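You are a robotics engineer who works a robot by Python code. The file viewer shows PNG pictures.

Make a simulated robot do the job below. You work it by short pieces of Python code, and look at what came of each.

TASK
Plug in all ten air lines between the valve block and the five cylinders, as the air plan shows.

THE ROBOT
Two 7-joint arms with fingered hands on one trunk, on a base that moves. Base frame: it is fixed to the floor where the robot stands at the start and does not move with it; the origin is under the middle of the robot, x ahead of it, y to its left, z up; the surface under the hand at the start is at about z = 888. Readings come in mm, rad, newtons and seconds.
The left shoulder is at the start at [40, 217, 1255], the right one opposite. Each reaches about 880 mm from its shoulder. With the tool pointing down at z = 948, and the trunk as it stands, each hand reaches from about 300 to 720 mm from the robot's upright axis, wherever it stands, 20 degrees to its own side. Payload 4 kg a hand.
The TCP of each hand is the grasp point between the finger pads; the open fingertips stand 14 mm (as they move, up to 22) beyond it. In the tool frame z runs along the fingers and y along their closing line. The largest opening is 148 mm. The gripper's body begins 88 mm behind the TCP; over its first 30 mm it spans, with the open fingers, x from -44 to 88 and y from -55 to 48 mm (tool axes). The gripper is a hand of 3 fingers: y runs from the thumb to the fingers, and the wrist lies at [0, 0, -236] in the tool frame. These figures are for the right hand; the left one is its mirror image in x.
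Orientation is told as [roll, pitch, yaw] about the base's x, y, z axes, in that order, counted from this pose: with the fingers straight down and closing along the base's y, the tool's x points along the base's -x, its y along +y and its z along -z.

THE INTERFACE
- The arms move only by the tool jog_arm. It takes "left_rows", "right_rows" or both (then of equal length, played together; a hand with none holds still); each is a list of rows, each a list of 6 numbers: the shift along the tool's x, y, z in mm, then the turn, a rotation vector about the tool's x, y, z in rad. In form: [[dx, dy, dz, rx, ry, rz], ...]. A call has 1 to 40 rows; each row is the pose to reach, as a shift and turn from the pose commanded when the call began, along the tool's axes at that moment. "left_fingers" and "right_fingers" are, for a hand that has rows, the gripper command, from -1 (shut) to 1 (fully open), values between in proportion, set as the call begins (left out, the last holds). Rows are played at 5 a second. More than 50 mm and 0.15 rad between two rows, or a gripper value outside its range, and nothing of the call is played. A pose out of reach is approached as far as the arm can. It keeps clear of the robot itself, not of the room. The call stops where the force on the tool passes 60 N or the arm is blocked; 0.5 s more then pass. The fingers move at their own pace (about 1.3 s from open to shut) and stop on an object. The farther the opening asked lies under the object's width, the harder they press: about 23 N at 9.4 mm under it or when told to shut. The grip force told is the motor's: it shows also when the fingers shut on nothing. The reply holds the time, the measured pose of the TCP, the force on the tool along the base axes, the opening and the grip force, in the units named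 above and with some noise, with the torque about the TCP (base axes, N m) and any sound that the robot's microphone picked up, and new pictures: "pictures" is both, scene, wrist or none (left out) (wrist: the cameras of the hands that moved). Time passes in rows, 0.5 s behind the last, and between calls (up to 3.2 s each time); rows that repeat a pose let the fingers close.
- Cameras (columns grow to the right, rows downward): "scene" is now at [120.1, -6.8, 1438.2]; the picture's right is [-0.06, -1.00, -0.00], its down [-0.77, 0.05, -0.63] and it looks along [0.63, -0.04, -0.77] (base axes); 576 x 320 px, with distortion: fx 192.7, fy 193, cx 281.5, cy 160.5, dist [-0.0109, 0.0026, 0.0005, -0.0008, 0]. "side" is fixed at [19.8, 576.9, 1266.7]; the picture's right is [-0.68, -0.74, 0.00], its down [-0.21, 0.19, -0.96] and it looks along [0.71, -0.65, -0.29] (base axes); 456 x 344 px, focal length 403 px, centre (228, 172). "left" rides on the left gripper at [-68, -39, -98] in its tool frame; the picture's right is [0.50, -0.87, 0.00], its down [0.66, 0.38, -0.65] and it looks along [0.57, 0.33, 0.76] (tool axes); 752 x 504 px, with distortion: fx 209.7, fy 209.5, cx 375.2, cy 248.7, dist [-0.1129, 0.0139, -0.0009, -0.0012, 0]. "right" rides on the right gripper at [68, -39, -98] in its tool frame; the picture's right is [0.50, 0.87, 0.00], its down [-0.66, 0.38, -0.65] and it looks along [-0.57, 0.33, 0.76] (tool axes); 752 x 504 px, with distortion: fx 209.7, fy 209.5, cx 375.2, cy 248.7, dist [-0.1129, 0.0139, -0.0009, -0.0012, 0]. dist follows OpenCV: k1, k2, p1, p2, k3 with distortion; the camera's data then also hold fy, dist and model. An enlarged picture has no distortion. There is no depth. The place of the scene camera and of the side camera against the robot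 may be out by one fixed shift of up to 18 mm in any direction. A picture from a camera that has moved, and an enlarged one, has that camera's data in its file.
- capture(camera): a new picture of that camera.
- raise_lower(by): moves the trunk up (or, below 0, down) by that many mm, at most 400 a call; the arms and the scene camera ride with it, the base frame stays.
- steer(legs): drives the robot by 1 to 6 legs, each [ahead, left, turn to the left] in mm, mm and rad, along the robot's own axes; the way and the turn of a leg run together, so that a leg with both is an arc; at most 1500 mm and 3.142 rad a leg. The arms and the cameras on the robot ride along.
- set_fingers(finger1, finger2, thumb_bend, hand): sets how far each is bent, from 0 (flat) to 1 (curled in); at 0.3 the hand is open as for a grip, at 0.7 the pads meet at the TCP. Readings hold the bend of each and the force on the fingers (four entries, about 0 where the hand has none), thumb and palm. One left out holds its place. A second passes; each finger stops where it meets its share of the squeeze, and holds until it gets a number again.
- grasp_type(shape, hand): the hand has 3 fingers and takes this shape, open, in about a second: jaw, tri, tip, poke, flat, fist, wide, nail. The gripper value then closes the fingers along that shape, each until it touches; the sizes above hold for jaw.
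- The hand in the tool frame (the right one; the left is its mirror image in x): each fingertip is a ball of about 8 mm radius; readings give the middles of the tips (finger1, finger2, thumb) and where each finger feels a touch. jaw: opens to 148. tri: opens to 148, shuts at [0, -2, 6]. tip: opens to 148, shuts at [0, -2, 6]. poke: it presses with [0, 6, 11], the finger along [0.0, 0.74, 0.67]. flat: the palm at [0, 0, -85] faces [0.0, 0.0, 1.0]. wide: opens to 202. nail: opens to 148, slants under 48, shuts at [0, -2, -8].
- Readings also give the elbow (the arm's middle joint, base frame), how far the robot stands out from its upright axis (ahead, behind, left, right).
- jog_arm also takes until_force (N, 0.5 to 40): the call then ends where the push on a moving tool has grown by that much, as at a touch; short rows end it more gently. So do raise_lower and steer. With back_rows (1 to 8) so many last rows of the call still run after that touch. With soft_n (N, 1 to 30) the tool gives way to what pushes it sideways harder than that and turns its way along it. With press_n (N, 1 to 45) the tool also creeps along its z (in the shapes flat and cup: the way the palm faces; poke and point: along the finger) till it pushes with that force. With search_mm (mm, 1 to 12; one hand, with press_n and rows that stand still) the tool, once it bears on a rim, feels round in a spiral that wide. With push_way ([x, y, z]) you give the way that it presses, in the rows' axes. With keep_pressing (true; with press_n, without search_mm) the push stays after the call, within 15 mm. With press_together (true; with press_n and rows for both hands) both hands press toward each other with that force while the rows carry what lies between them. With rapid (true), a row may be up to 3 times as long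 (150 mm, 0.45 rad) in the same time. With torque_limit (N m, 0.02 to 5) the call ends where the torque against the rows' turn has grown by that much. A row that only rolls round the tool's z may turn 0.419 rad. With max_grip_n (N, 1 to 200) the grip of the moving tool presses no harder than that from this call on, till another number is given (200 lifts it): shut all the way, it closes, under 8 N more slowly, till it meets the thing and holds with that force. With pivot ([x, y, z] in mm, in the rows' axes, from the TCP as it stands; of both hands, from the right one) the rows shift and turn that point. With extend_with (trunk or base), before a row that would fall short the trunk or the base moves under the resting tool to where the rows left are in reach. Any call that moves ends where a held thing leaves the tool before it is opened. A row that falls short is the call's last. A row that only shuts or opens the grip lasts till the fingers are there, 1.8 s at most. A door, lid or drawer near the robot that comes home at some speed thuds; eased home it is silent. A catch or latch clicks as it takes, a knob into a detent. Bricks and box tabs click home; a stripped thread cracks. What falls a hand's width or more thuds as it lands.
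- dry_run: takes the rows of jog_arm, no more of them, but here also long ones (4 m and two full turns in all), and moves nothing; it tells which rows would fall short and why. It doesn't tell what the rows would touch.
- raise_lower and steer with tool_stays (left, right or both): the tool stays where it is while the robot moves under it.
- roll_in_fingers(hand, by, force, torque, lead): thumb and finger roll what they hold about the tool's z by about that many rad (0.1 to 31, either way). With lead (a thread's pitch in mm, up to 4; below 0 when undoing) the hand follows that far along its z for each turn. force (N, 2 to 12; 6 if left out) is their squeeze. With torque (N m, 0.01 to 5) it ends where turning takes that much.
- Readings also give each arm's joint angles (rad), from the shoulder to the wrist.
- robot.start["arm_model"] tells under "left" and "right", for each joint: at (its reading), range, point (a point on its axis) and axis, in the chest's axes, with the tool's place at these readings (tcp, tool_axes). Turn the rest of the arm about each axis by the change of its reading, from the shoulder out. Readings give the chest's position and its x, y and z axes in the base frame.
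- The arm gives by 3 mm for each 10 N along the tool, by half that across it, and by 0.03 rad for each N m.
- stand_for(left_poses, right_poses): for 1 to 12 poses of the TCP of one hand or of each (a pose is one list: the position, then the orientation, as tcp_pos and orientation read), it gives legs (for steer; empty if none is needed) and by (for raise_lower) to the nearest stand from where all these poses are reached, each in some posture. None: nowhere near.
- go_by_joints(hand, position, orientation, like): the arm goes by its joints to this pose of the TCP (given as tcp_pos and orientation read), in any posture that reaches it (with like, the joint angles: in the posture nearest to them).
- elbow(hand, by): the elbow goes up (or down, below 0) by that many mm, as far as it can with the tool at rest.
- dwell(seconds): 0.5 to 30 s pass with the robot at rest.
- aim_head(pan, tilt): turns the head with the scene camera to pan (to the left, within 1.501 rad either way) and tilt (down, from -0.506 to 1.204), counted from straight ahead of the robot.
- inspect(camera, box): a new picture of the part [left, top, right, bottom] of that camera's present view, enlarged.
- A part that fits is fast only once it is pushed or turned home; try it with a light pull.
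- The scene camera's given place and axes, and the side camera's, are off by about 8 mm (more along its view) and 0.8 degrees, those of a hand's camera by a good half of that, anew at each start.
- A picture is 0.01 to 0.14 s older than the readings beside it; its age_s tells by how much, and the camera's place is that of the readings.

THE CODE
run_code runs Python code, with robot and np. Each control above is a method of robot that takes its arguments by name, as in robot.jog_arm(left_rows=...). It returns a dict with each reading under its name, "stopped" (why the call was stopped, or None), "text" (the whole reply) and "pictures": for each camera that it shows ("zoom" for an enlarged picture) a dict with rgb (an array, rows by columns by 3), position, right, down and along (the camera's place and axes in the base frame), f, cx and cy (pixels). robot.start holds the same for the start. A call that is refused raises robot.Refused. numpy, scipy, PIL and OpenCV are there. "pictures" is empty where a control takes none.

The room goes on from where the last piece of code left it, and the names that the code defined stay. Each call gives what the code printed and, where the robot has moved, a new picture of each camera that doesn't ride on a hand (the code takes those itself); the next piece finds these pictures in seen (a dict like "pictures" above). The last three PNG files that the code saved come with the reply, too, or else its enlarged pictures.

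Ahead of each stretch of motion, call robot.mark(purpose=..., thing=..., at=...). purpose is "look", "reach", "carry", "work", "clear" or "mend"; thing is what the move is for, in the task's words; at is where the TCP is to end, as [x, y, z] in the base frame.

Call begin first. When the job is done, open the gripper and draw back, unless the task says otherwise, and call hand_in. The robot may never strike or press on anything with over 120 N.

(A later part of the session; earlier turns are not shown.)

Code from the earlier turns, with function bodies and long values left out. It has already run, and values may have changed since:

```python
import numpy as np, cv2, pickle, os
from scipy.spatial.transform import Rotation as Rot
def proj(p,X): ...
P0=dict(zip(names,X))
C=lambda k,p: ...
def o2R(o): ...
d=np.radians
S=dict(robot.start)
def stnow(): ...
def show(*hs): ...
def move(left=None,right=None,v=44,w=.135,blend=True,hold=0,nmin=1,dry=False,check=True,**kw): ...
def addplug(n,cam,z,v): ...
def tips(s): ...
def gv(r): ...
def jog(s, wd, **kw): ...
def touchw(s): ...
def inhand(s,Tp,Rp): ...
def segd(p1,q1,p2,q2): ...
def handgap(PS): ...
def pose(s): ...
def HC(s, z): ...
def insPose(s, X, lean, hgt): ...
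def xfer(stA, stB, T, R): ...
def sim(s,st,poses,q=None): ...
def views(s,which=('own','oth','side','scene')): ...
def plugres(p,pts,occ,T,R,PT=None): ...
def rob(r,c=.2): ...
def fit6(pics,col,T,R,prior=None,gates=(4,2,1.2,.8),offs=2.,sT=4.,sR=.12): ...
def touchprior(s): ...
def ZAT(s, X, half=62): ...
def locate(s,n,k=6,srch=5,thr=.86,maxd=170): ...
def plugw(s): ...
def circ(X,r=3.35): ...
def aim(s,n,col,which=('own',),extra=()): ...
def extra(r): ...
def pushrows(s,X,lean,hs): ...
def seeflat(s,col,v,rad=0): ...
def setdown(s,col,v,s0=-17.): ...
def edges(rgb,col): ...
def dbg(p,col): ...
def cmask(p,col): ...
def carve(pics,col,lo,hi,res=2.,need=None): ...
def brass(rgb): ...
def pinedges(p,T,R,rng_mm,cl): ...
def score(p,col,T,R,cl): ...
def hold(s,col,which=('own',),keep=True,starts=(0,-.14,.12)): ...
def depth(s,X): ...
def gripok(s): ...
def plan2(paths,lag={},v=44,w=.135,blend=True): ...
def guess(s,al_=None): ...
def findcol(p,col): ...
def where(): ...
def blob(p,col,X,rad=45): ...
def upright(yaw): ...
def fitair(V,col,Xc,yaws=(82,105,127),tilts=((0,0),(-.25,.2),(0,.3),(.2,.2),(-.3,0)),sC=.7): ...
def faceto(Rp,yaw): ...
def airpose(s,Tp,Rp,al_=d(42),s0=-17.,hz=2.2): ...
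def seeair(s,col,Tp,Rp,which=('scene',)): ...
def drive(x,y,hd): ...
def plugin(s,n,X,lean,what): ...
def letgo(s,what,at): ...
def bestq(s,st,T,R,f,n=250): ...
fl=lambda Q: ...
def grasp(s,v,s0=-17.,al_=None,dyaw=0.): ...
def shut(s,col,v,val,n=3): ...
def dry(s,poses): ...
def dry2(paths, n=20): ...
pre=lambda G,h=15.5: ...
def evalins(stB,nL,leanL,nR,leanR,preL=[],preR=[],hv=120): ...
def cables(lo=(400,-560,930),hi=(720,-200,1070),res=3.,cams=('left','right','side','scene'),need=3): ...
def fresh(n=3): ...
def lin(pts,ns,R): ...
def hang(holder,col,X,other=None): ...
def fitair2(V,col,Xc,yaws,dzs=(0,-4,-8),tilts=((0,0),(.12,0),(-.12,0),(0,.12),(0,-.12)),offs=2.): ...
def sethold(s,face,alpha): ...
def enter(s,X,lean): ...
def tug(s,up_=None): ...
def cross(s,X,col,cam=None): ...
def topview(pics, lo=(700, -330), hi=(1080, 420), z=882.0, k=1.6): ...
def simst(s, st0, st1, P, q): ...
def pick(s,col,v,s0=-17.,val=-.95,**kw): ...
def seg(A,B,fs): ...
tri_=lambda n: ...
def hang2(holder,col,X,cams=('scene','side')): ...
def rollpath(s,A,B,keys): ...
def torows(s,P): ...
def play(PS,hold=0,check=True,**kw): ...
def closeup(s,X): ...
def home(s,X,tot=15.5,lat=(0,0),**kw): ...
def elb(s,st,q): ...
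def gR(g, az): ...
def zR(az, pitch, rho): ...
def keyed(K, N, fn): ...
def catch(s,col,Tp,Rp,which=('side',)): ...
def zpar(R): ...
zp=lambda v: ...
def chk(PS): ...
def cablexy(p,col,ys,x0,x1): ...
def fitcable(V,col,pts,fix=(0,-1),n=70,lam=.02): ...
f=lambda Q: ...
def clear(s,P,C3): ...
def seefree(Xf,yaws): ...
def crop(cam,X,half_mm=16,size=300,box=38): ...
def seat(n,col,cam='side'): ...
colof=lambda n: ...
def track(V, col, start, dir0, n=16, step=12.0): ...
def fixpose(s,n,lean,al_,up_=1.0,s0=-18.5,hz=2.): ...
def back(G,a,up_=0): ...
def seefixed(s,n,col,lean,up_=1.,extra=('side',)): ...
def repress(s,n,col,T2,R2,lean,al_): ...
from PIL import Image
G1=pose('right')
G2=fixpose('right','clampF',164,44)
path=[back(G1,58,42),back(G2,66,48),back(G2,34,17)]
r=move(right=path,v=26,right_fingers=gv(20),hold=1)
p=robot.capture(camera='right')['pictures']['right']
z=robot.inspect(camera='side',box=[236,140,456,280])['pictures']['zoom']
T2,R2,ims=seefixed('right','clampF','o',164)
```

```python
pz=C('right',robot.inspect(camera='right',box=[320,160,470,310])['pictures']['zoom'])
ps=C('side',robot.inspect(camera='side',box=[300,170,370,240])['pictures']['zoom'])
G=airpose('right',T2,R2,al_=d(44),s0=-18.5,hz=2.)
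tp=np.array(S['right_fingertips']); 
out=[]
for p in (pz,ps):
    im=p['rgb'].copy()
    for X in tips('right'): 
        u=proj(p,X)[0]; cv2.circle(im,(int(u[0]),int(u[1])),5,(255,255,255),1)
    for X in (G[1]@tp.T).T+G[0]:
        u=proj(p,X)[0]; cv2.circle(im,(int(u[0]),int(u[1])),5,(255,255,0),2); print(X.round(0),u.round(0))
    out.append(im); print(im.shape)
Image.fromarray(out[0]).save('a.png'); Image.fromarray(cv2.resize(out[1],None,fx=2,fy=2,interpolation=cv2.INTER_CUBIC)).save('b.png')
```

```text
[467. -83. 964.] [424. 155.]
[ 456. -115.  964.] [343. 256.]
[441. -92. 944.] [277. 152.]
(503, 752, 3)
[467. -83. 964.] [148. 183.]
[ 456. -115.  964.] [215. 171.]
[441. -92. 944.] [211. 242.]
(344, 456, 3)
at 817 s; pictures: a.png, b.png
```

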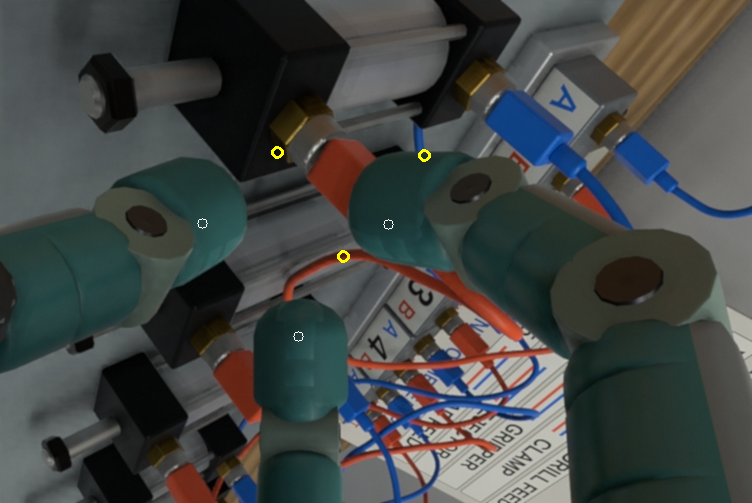

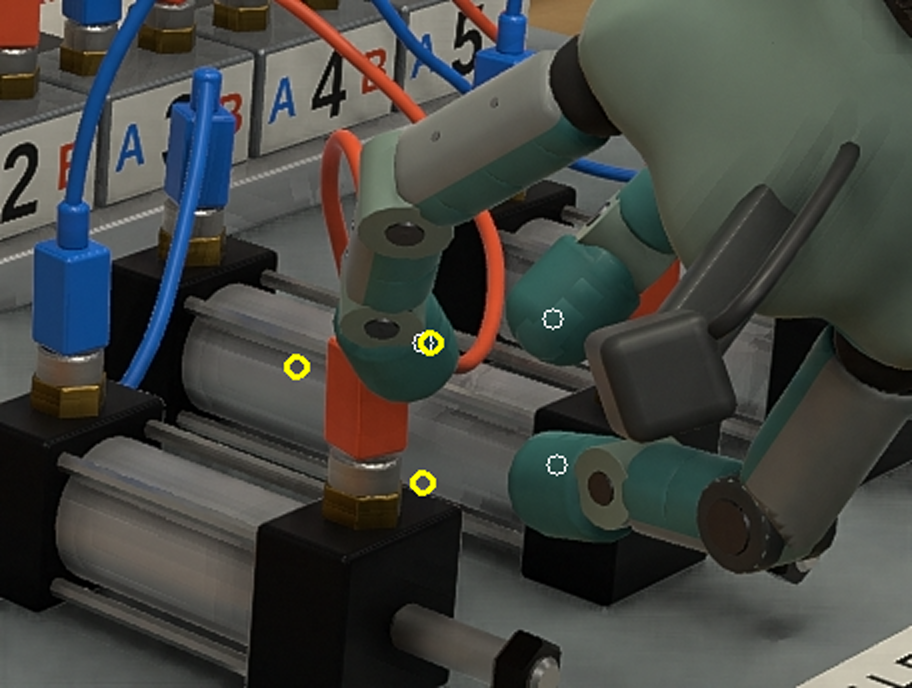

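```python
def ray(p,u):
    v=p['along']+(u[0]-p['cx'])/p['f']*np.array(p['right'])+(u[1]-p['cy'])/p['f']*np.array(p['down']); return np.array(p['position'],float),v/np.linalg.norm(v)
def tri2(p,u,q,w):
    a,da=ray(p,u); b,db=ray(q,w); t=np.linalg.lstsq(np.c_[da,-db],b-a,rcond=None)[0]; A=a+t[0]*da; B=b+t[1]*db; return (A+B)/2,np.linalg.norm(A-B)
side_pts=np.array([(345,133),(352,150),(365,190),(385,250),(410,310),(440,358),(465,368),(485,345),(495,290),(485,215),(455,165),(420,120),(350,55)])/2
from scipy.interpolate import interp1d
sp=interp1d(np.arange(len(side_pts)),side_pts,axis=0)(np.linspace(0,len(side_pts)-1,200))
for u in [(515,335),(480,308),(440,278),(390,263),(345,255),(305,270),(288,298)]:
    res=[tri2(pz,u,ps,w) for w in sp]; e=np.array([x[1] for x in res])
    idx=[i for i in range(len(e)) if e[i]<2.5 and e[i]<=e[max(i-1,0)] and e[i]<=e[min(i+1,len(e)-1)]]
    print(u,[(res[i][0].round(0).tolist(),round(e[i],1),(sp[i]*2).round(0).tolist()) for i in idx], round(e.min(),1))
Image.fromarray(out[0]).save('a.png')
```

```text
(515, 335) [([476.0, -108.0, 1007.0], np.float64(0.0), [346.0, 135.0]), ([397.0, -38.0, 1016.0], np.float64(0.0), [492.0, 266.0])] 0.0
(480, 308) [([464.0, -100.0, 998.0], np.float64(0.1), [367.0, 197.0]), ([396.0, -38.0, 1012.0], np.float64(0.0), [495.0, 288.0])] 0.0
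(440, 278) [([454.0, -93.0, 989.0], np.float64(0.2), [388.0, 258.0]), ([398.0, -41.0, 1006.0], np.float64(0.2), [491.0, 312.0])] 0.2
(390, 263) [([455.0, -103.0, 977.0], np.float64(0.1), [406.0, 302.0]), ([406.0, -53.0, 997.0], np.float64(0.3), [487.0, 332.0])] 0.1
(345, 255) [([454.0, -112.0, 965.0], np.float64(0.1), [431.0, 344.0]), ([420.0, -75.0, 983.0], np.float64(0.1), [479.0, 352.0])] 0.1
(305, 270) [([483.0, -164.0, 940.0], np.float64(0.0), [445.0, 360.0]), ([456.0, -130.0, 956.0], np.float64(0.1), [470.0, 362.0])] 0.0
(288, 298) [([611.0, -360.0, 861.0], np.float64(0.3), [422.0, 329.0]), ([490.0, -192.0, 934.0], np.float64(0.3), [485.0, 345.0])] 0.3
at 817 s; pictures: a.png
```

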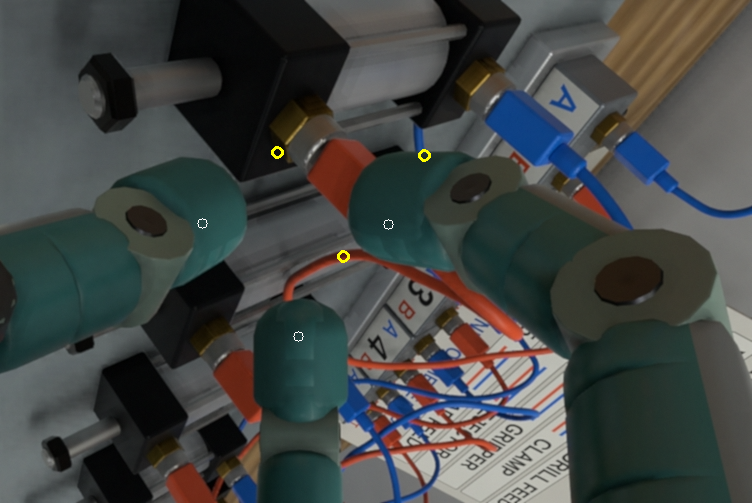

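```python
ims=repress('right','clampF','o',T2,R2,160,44); show('right')
if ims: Image.fromarray(np.hstack(ims)).save('a.png')
z=robot.inspect(camera='side',box=[280,160,380,240])['pictures']['zoom']; Image.fromarray(cv2.resize(z['rgb'],None,fx=2,fy=2,interpolation=cv2.INTER_CUBIC)).save('b.png')
p=robot.capture(camera='right')['pictures']['right']; Image.fromarray(p['rgb']).save('c.png')
```

```text
clampF [ 1.24 -0.48  0.41] face yaw 160 rms 0.12 [-0.49 -0.25 -0.11]
tips [[-20.8, -17.7, -1.0], [-19.5, 16.5, -2.3], [0.6, -0.6, 19.7]] mid [-20.2  -0.6  -1.6]
shut [16.0, 14.7, 0.0, 0.0, 11.2, 0.1] [1.5, -0.3, 0.3]
press [-3.6, -0.7, 14.4] [21.2, 20.4, 0.0, 0.1, 11.1, 0.0] None
right T [449.8 -93.6 957.5] F [-3.6, -0.7, 14.4] tq [-0.03, -0.02, -0.03] w 12.2 gf 20.3 q [ 1.65 -0.3  -1.9   1.55  1.44 -1.75  2.46]
   tips [[11.1, 5.7, 5.1], [-10.8, 6.0, 5.0], [-0.3, -5.0, 1.5]] ff [21.2, 20.4, 0.0, 0.1, 11.1, 0.0] bend [0.68, 0.68, 0.68] [('right_touch', [[6.3, 6.1, 5.3], [-7.1, 6.6, 5.1], [-2.4, -2.6, 8.4]])]
t 822.5 base [-95.3, -58.1, -0.426] 1203.9
at 822 s; pictures: scene, side, a.png, b.png, c.png
```

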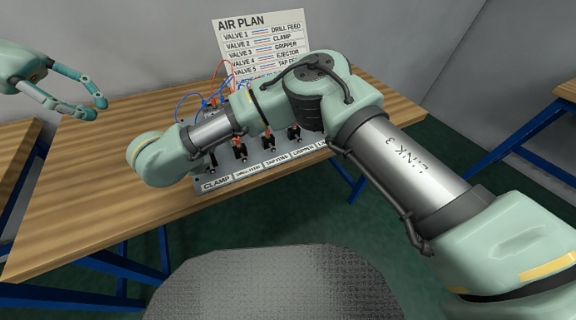

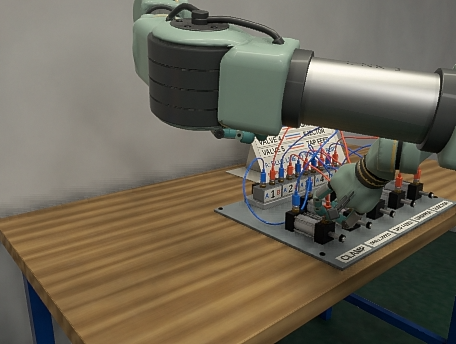

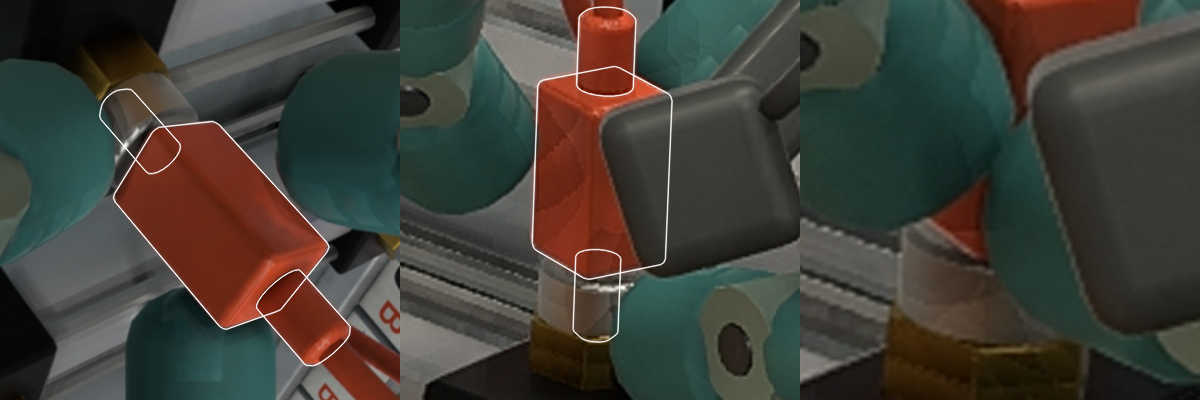

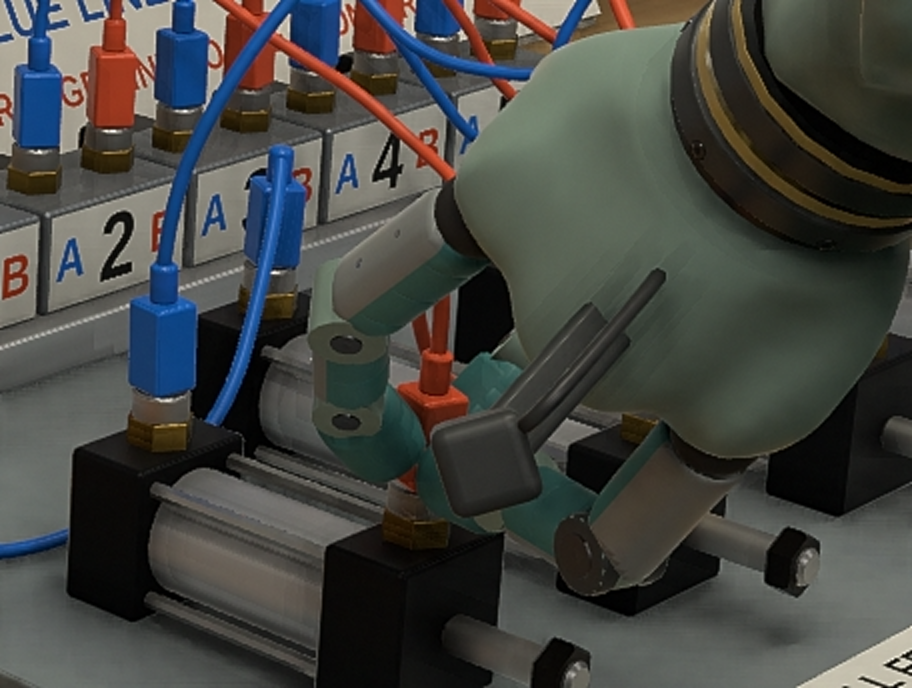

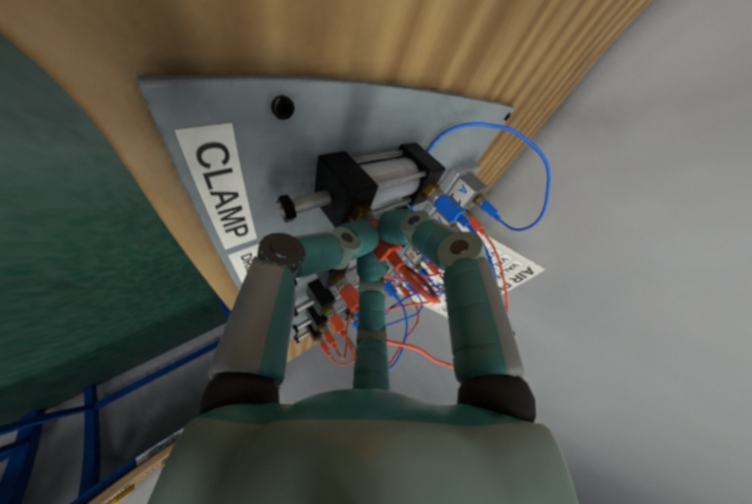

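```python
T,R=pose('right'); F=np.array(S['right_ft_force']); Gb=back((T,R),40,22)
robot.mark(purpose='clear',thing='clamp front plug',at=[float(x) for x in Gb[0]])
e=np.array([F[0]*.15,F[1]*.15,(F[2]-4)*.5])
r=jog('right',[e*.6,e]); print(S['right_ft_force'],S['right_finger forces'])
letgo('right','clamp front plug',Gb[0])
G1=pose('right')
if max(S['right_finger forces'][:2])<1.5 and np.linalg.norm(S['right_ft_force'])<6:
    r=move(right=[back(G1,12,4),back(G1,40,22)],v=12,until_force=4); print(r.get('stopped'))
show('right')
z=robot.inspect(camera='side',box=[280,160,380,240])['pictures']['zoom']; Image.fromarray(cv2.resize(z['rgb'],None,fx=2,fy=2,interpolation=cv2.INTER_CUBIC)).save('b.png')
p=robot.capture(camera='right')['pictures']['right']; Image.fromarray(p['rgb']).save('c.png')
Image.fromarray(np.hstack([crop('side',P0[n]+[0,0,2],size=330) for n in ('clampF','clampR')])).save('a.png')
```

```text
[-4.4, -0.7, 6.1] [20.3, 20.3, 0.0, 0.0, 12.9, 0.0]
open [0.0, 0.0, 0.0, 0.0, 2.2, 0.0] [-3.1, 0.2, 1.9]
None
right T [410.3 -82.3 976.9] F [0.1, 0.4, -1.1] tq [0.01, -0.03, 0.03] w 7.1 gf 0.1 q [ 1.74 -0.31 -1.88  1.7   1.55 -1.83  2.62]
   tips [[16.0, 10.0, 6.7], [-15.7, 8.8, 6.4], [-0.1, -4.9, 2.5]] ff [0.1, 0.1, 0.0, 0.1, 0.1, 0.1] bend [0.64, 0.64, 0.69] []
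t 826.4 base [-95.3, -58.1, -0.426] 1202.7
at 826 s; pictures: scene, side, b.png, c.png, a.png
```

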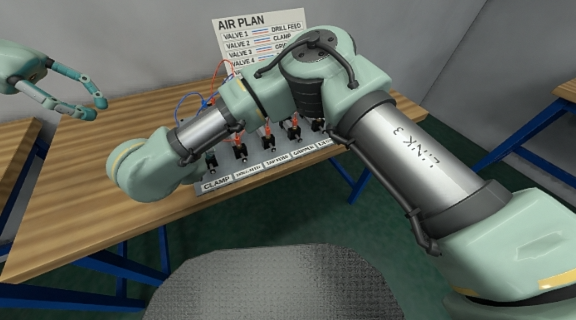

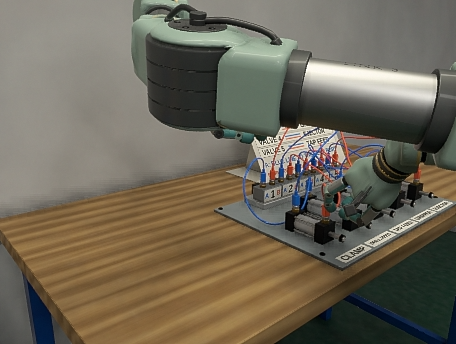

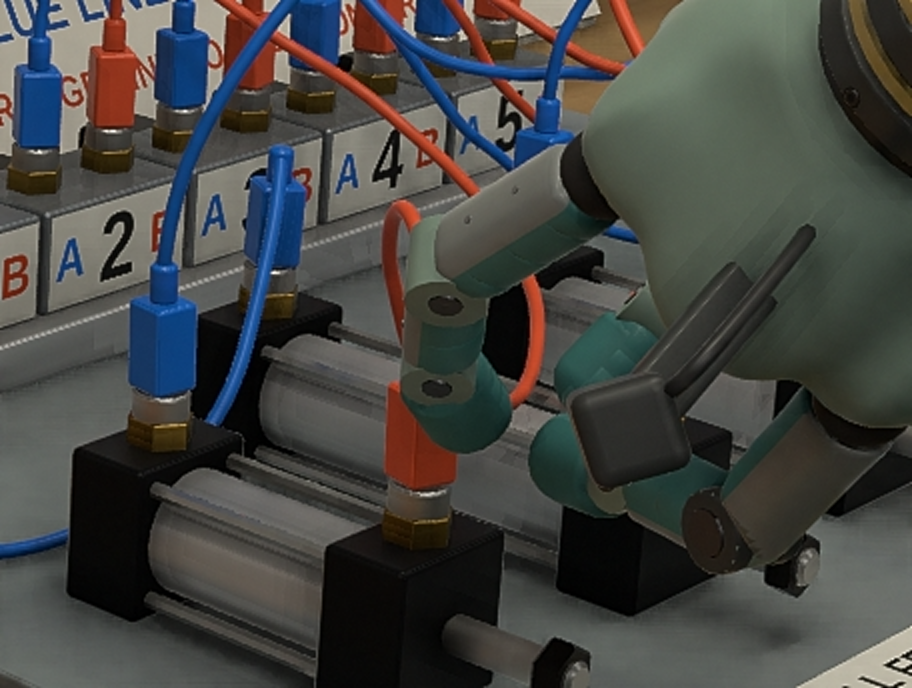

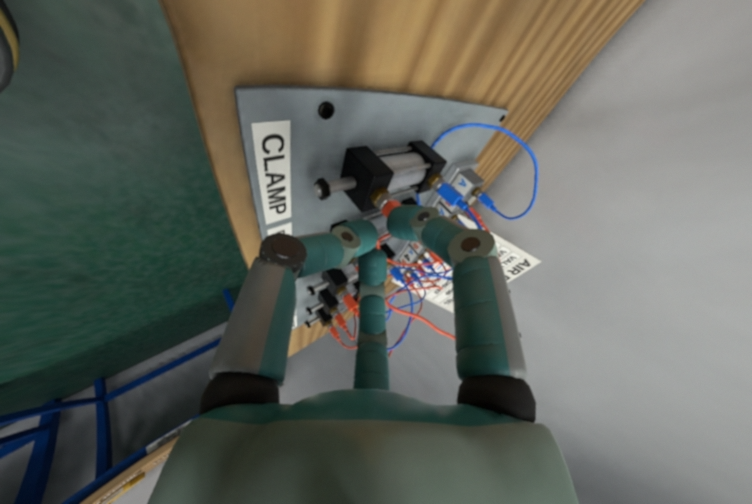

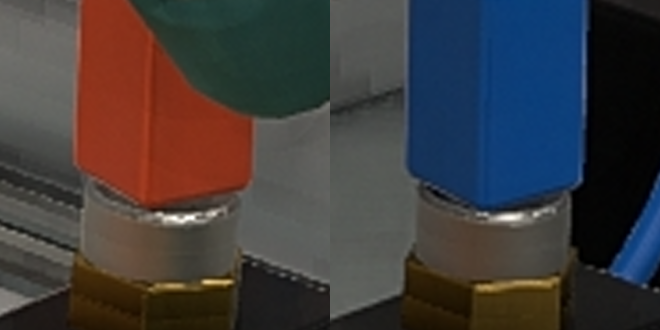

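```python
GR=pose('right'); GL=pose('left')
Ra=o2R([0.80,0.0,-1.75]); Rb=o2R([0.55,0.0,-1.45])
pr1=[(np.array([392.,-88,996]),GR[1]),(np.array([372.,-140,1040]),Rot.from_matrix([GR[1],Ra]).mean().as_matrix())]
pr2=[(np.array([335.,-280,1085]),Ra),(np.array([280.,-420,1100]),Rb)]
print(S['right_orientation'],S['right_elbow'])
print(sim('right',stnow(),[GR]+pr1)); print(sim('right',stnow(),[GR]+pr1+pr2))
pl=[(np.array([420.,150,1140]),GL[1])]
print(sim('left',stnow(),[GL]+pl))
move(right=pr1+pr2,left=pl,dry=True,v=36)
Image.fromarray(seen['scene']['rgb']).save('a.png')
```

```text
[0.756, -0.015, -1.923] [212.1, -282.4, 1249.3]
(array([ 1.83, -0.09, -1.79,  2.  ,  1.59, -1.88,  2.61]), np.float64(0.11), np.float64(0.0))
(array([ 1.81,  0.93, -1.53,  2.17,  1.89, -1.5 ,  1.19]), np.float64(0.11), np.float64(0.0))
(array([ 1.84,  1.36, -1.51,  1.54, -1.65,  2.25,  1.02]), np.float64(0.62), np.float64(0.0))
13 rows; every row is in reach
left fingertips at the last pose, as now bent (base frame): [[399.0, 150.0, 1140.0], [427.0, 132.0, 1140.0], [420.0, 152.0, 1135.0]]
right fingertips at the last pose, as now bent (base frame): [[291.0, -402.0, 1101.0], [294.0, -434.0, 1100.0], [278.0, -420.0, 1096.0]]
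at 826 s; pictures: scene, side, a.png
```

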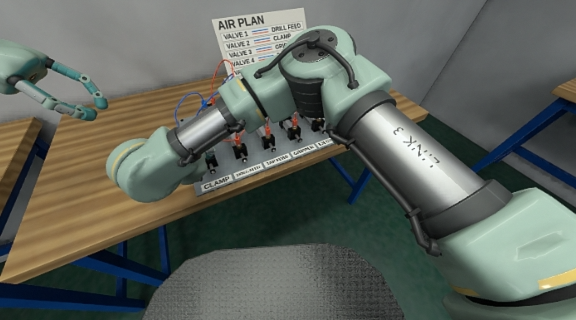

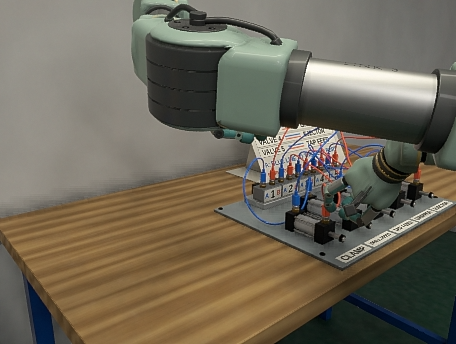

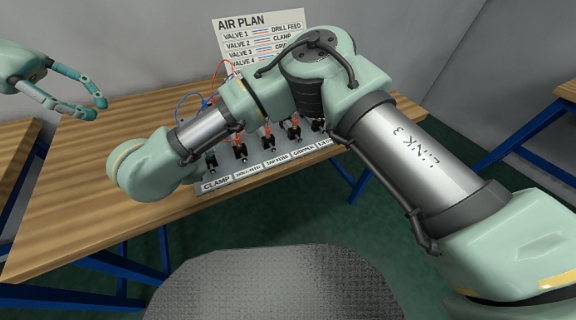

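```python
robot.mark(purpose='clear',thing='air lines',at=[280.,-420.,1100.])
r=move(right=pr1,v=30); print(r and r.get('stopped'),S['right_ft_force'])
if r and not r.get('stopped') and np.linalg.norm(S['right_ft_force'])<3:
    r=move(right=pr2,left=pl,v=40,right_fingers=1,left_fingers=1,hold=1); print(r and r.get('stopped'))
show()
z=robot.inspect(camera='scene',box=[165,45,345,200])['pictures']['zoom']; Image.fromarray(cv2.resize(z['rgb'],None,fx=2,fy=2,interpolation=cv2.INTER_CUBIC)).save('a.png')
z=robot.inspect(camera='side',box=[230,90,456,260])['pictures']['zoom']; Image.fromarray(cv2.resize(z['rgb'],None,fx=2,fy=2,interpolation=cv2.INTER_CUBIC)).save('b.png')
p=robot.capture(camera='right')['pictures']['right']; Image.fromarray(p['rgb']).save('c.png')
```

```text
None [-0.5, -0.1, 0.1]
None
left T [ 418.6  149.8 1141.1] F [0.8, 0.0, 0.7] tq [0.03, 0.04, 0.01] w 147.9 gf 0.1 q [ 1.82  1.39 -1.46  1.59 -1.64  2.24  1.06]
   tips [[-70.4, 41.2, 6.1], [70.6, 40.7, 5.5], [-0.4, -81.7, 5.9]] ff [0.1, 0.1, 0.1, 0.0, 0.0, 0.0] bend [0.3, 0.3, 0.3] []
right T [ 283.  -418.  1100.3] F [0.2, -0.5, 0.0] tq [-0.02, 0.02, -0.01] w 147.7 gf 0.0 q [ 1.86  0.94 -1.59  2.19  1.88 -1.45  1.18]
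   tips [[71.2, 40.3, 5.5], [-70.4, 40.6, 5.9], [-0.3, -82.6, 5.9]] ff [0.0, 0.0, 0.0, 0.1, 0.0, 0.1] bend [0.3, 0.3, 0.3] []
t 830.3 base [-95.3, -58.1, -0.426] 1206.0
at 830 s; pictures: scene, side, a.png, b.png, c.png
```

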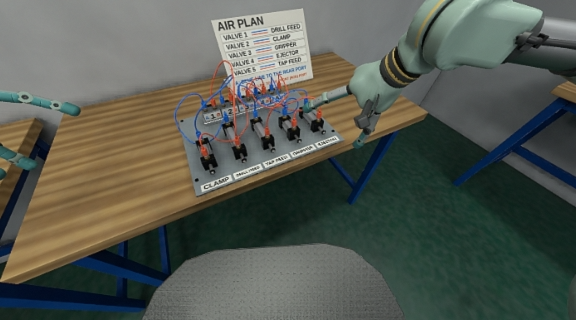

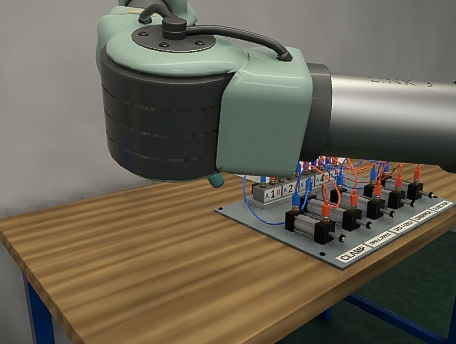

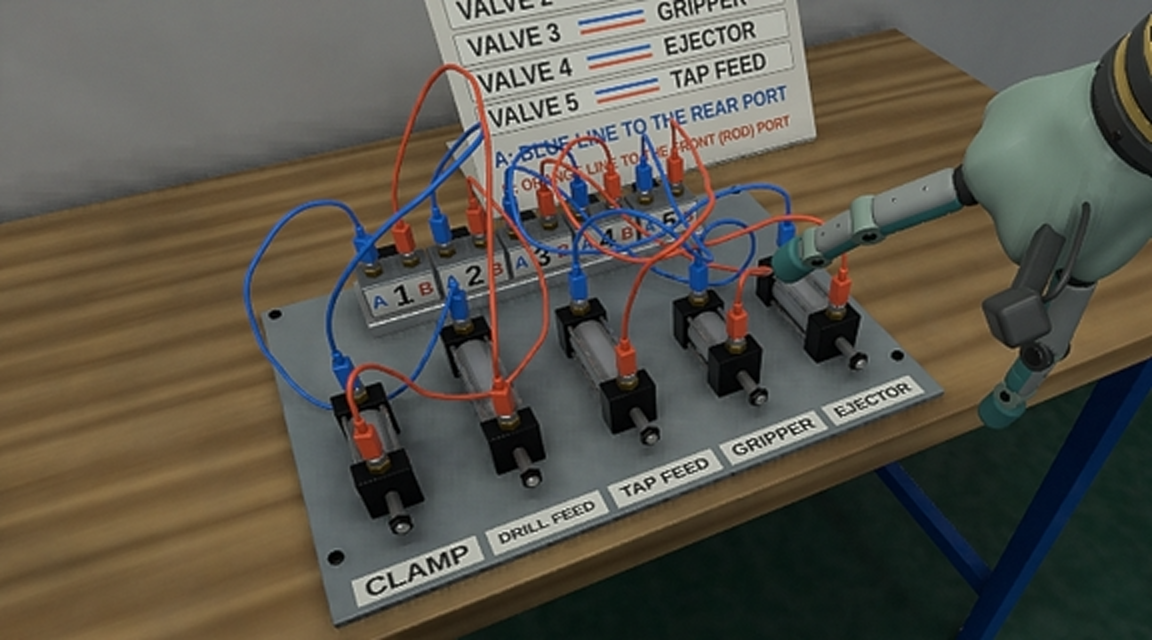

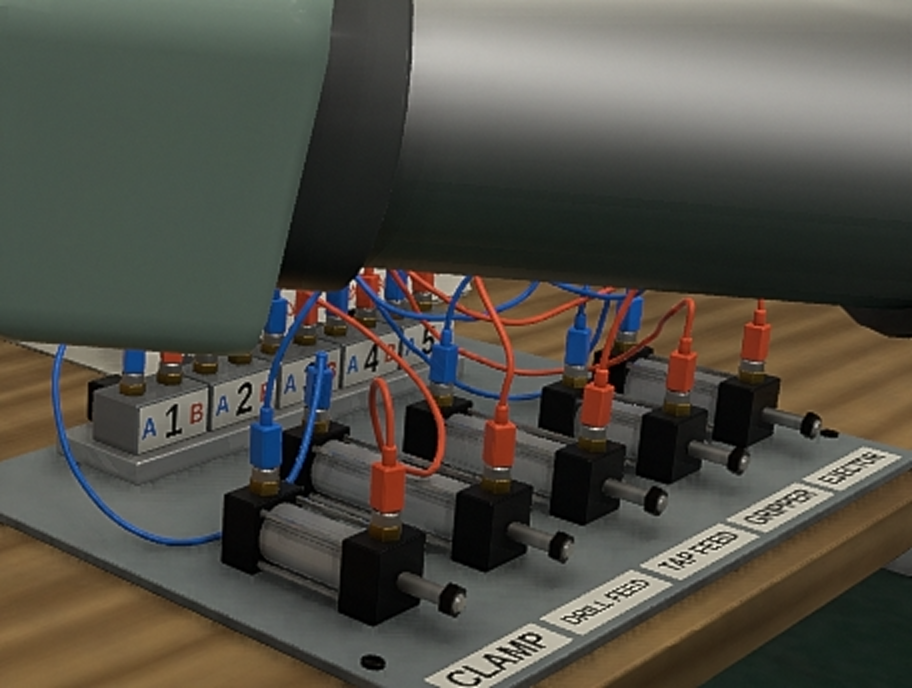

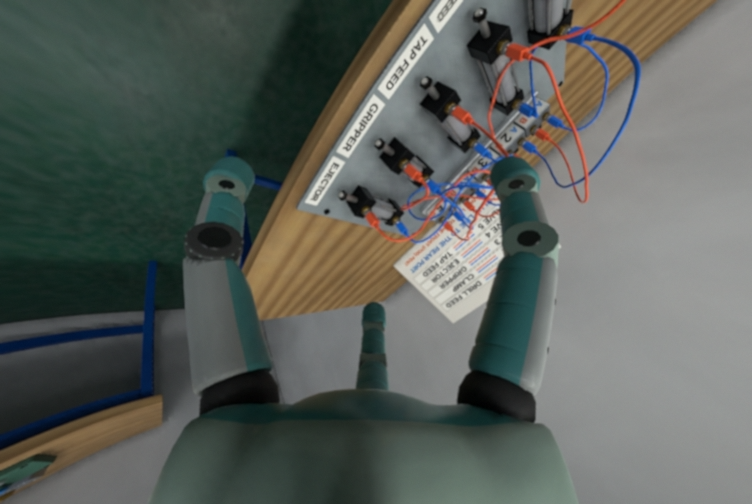

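```python
cyl=['clampF','drillF','tapF','gripF','ejF','clampR','drillR','tapR','gripR','ejR']
val=['1A','1B','2A','2B','3A','3B','4A','4B','5A','5B']
def lab(im,t): im=im.copy(); cv2.putText(im,t,(4,18),0,.6,(255,255,0),2); return im
A=[lab(crop('side',P0[n]+[0,0,3],size=240),n) for n in cyl]
B=[lab(crop('scene',P0[n]+[0,0,6],half_mm=22,size=240,box=48),n) for n in val]
Image.fromarray(np.vstack([np.hstack(A[:5]),np.hstack(A[5:]),np.hstack(B[:5]),np.hstack(B[5:])])).save('a.png')
z=robot.inspect(camera='scene',box=[200,5,325,100])['pictures']['zoom']; Image.fromarray(cv2.resize(z['rgb'],None,fx=1.6,fy=1.6,interpolation=cv2.INTER_CUBIC)).save('b.png')
z=robot.inspect(camera='scene',box=[215,70,325,135])['pictures']['zoom']; Image.fromarray(cv2.resize(z['rgb'],None,fx=2.2,fy=2.2,interpolation=cv2.INTER_CUBIC)).save('c.png')
for n in cyl:
    o=seat(n,colof(n),'side'); print(n,round(float(o[0][2]-P0[n][2]),1))
```

```text
clampF 0.6
drillF 0.1
tapF 0.4
gripF 0.3
ejF 0.1
clampR 0.2
drillR 0.3
tapR 0.3
gripR 0.3
ejR 0.5
at 830 s; pictures: a.png, b.png, c.png
```

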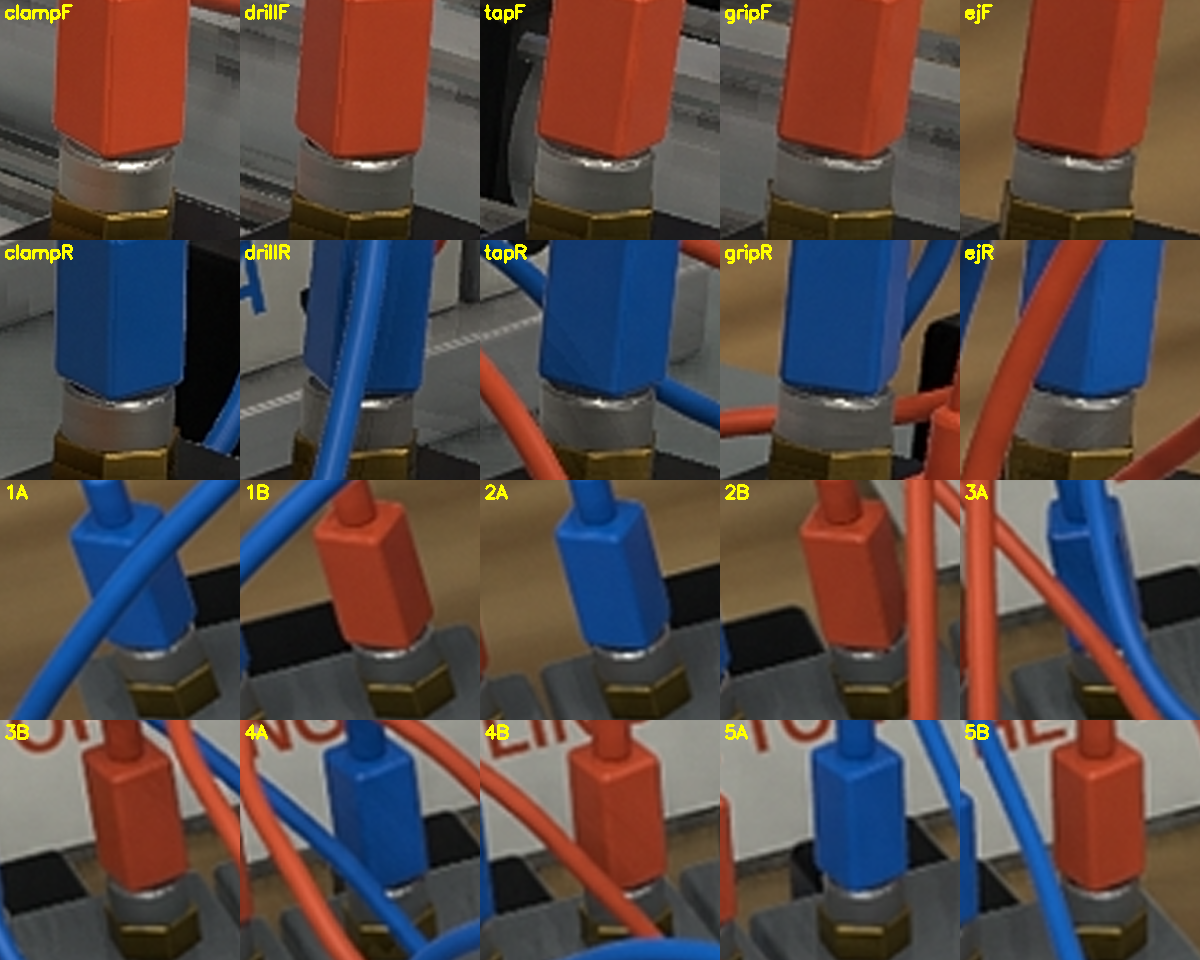

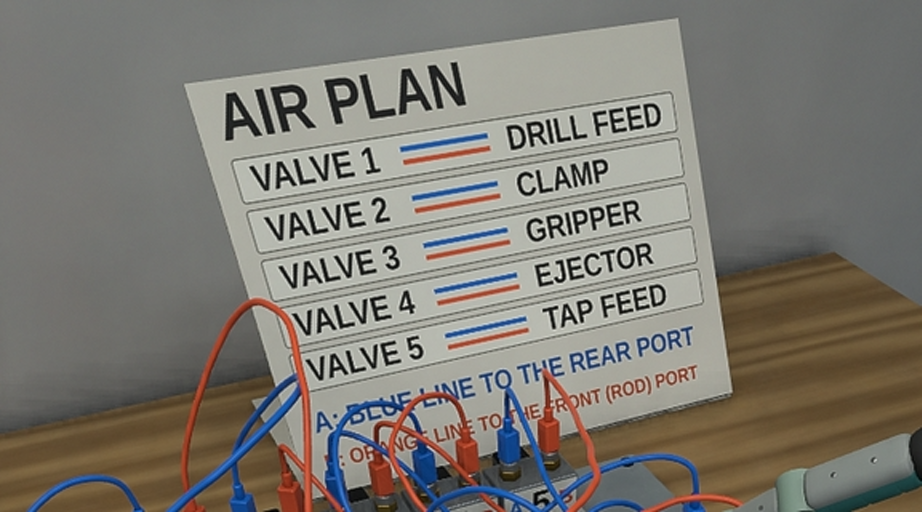

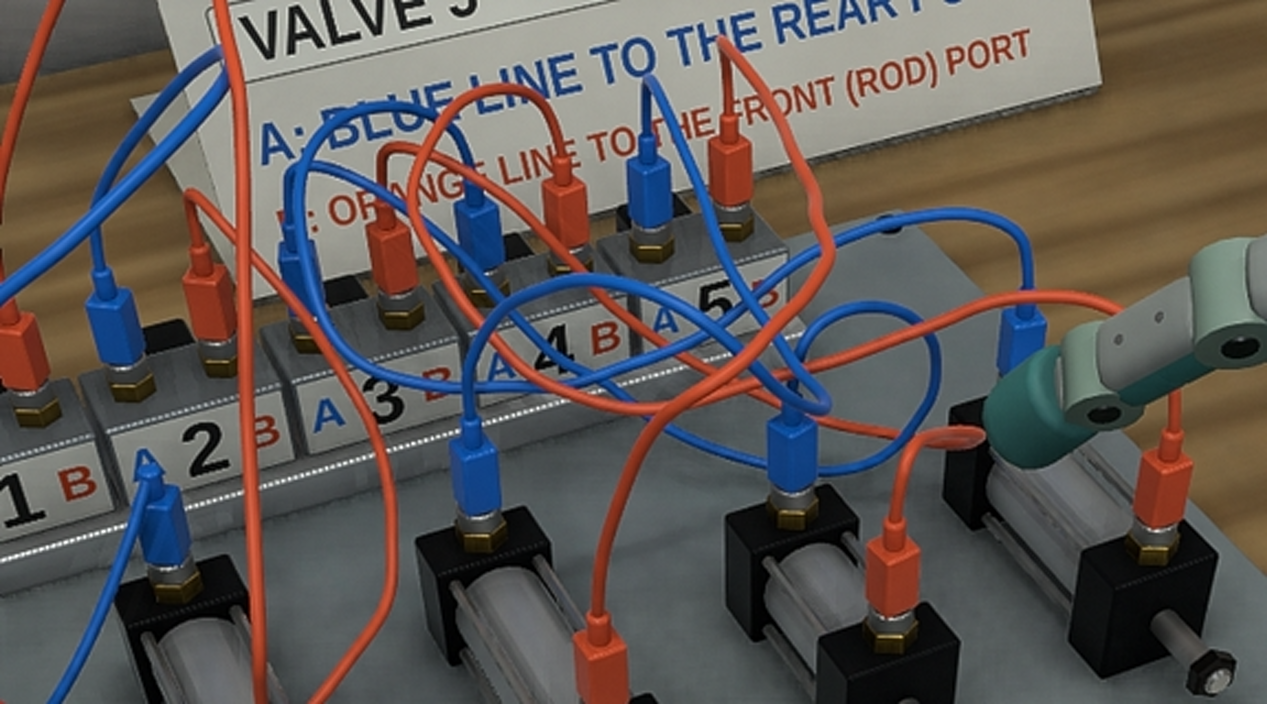

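Request:
hand_in()

```text
Handed in.
```

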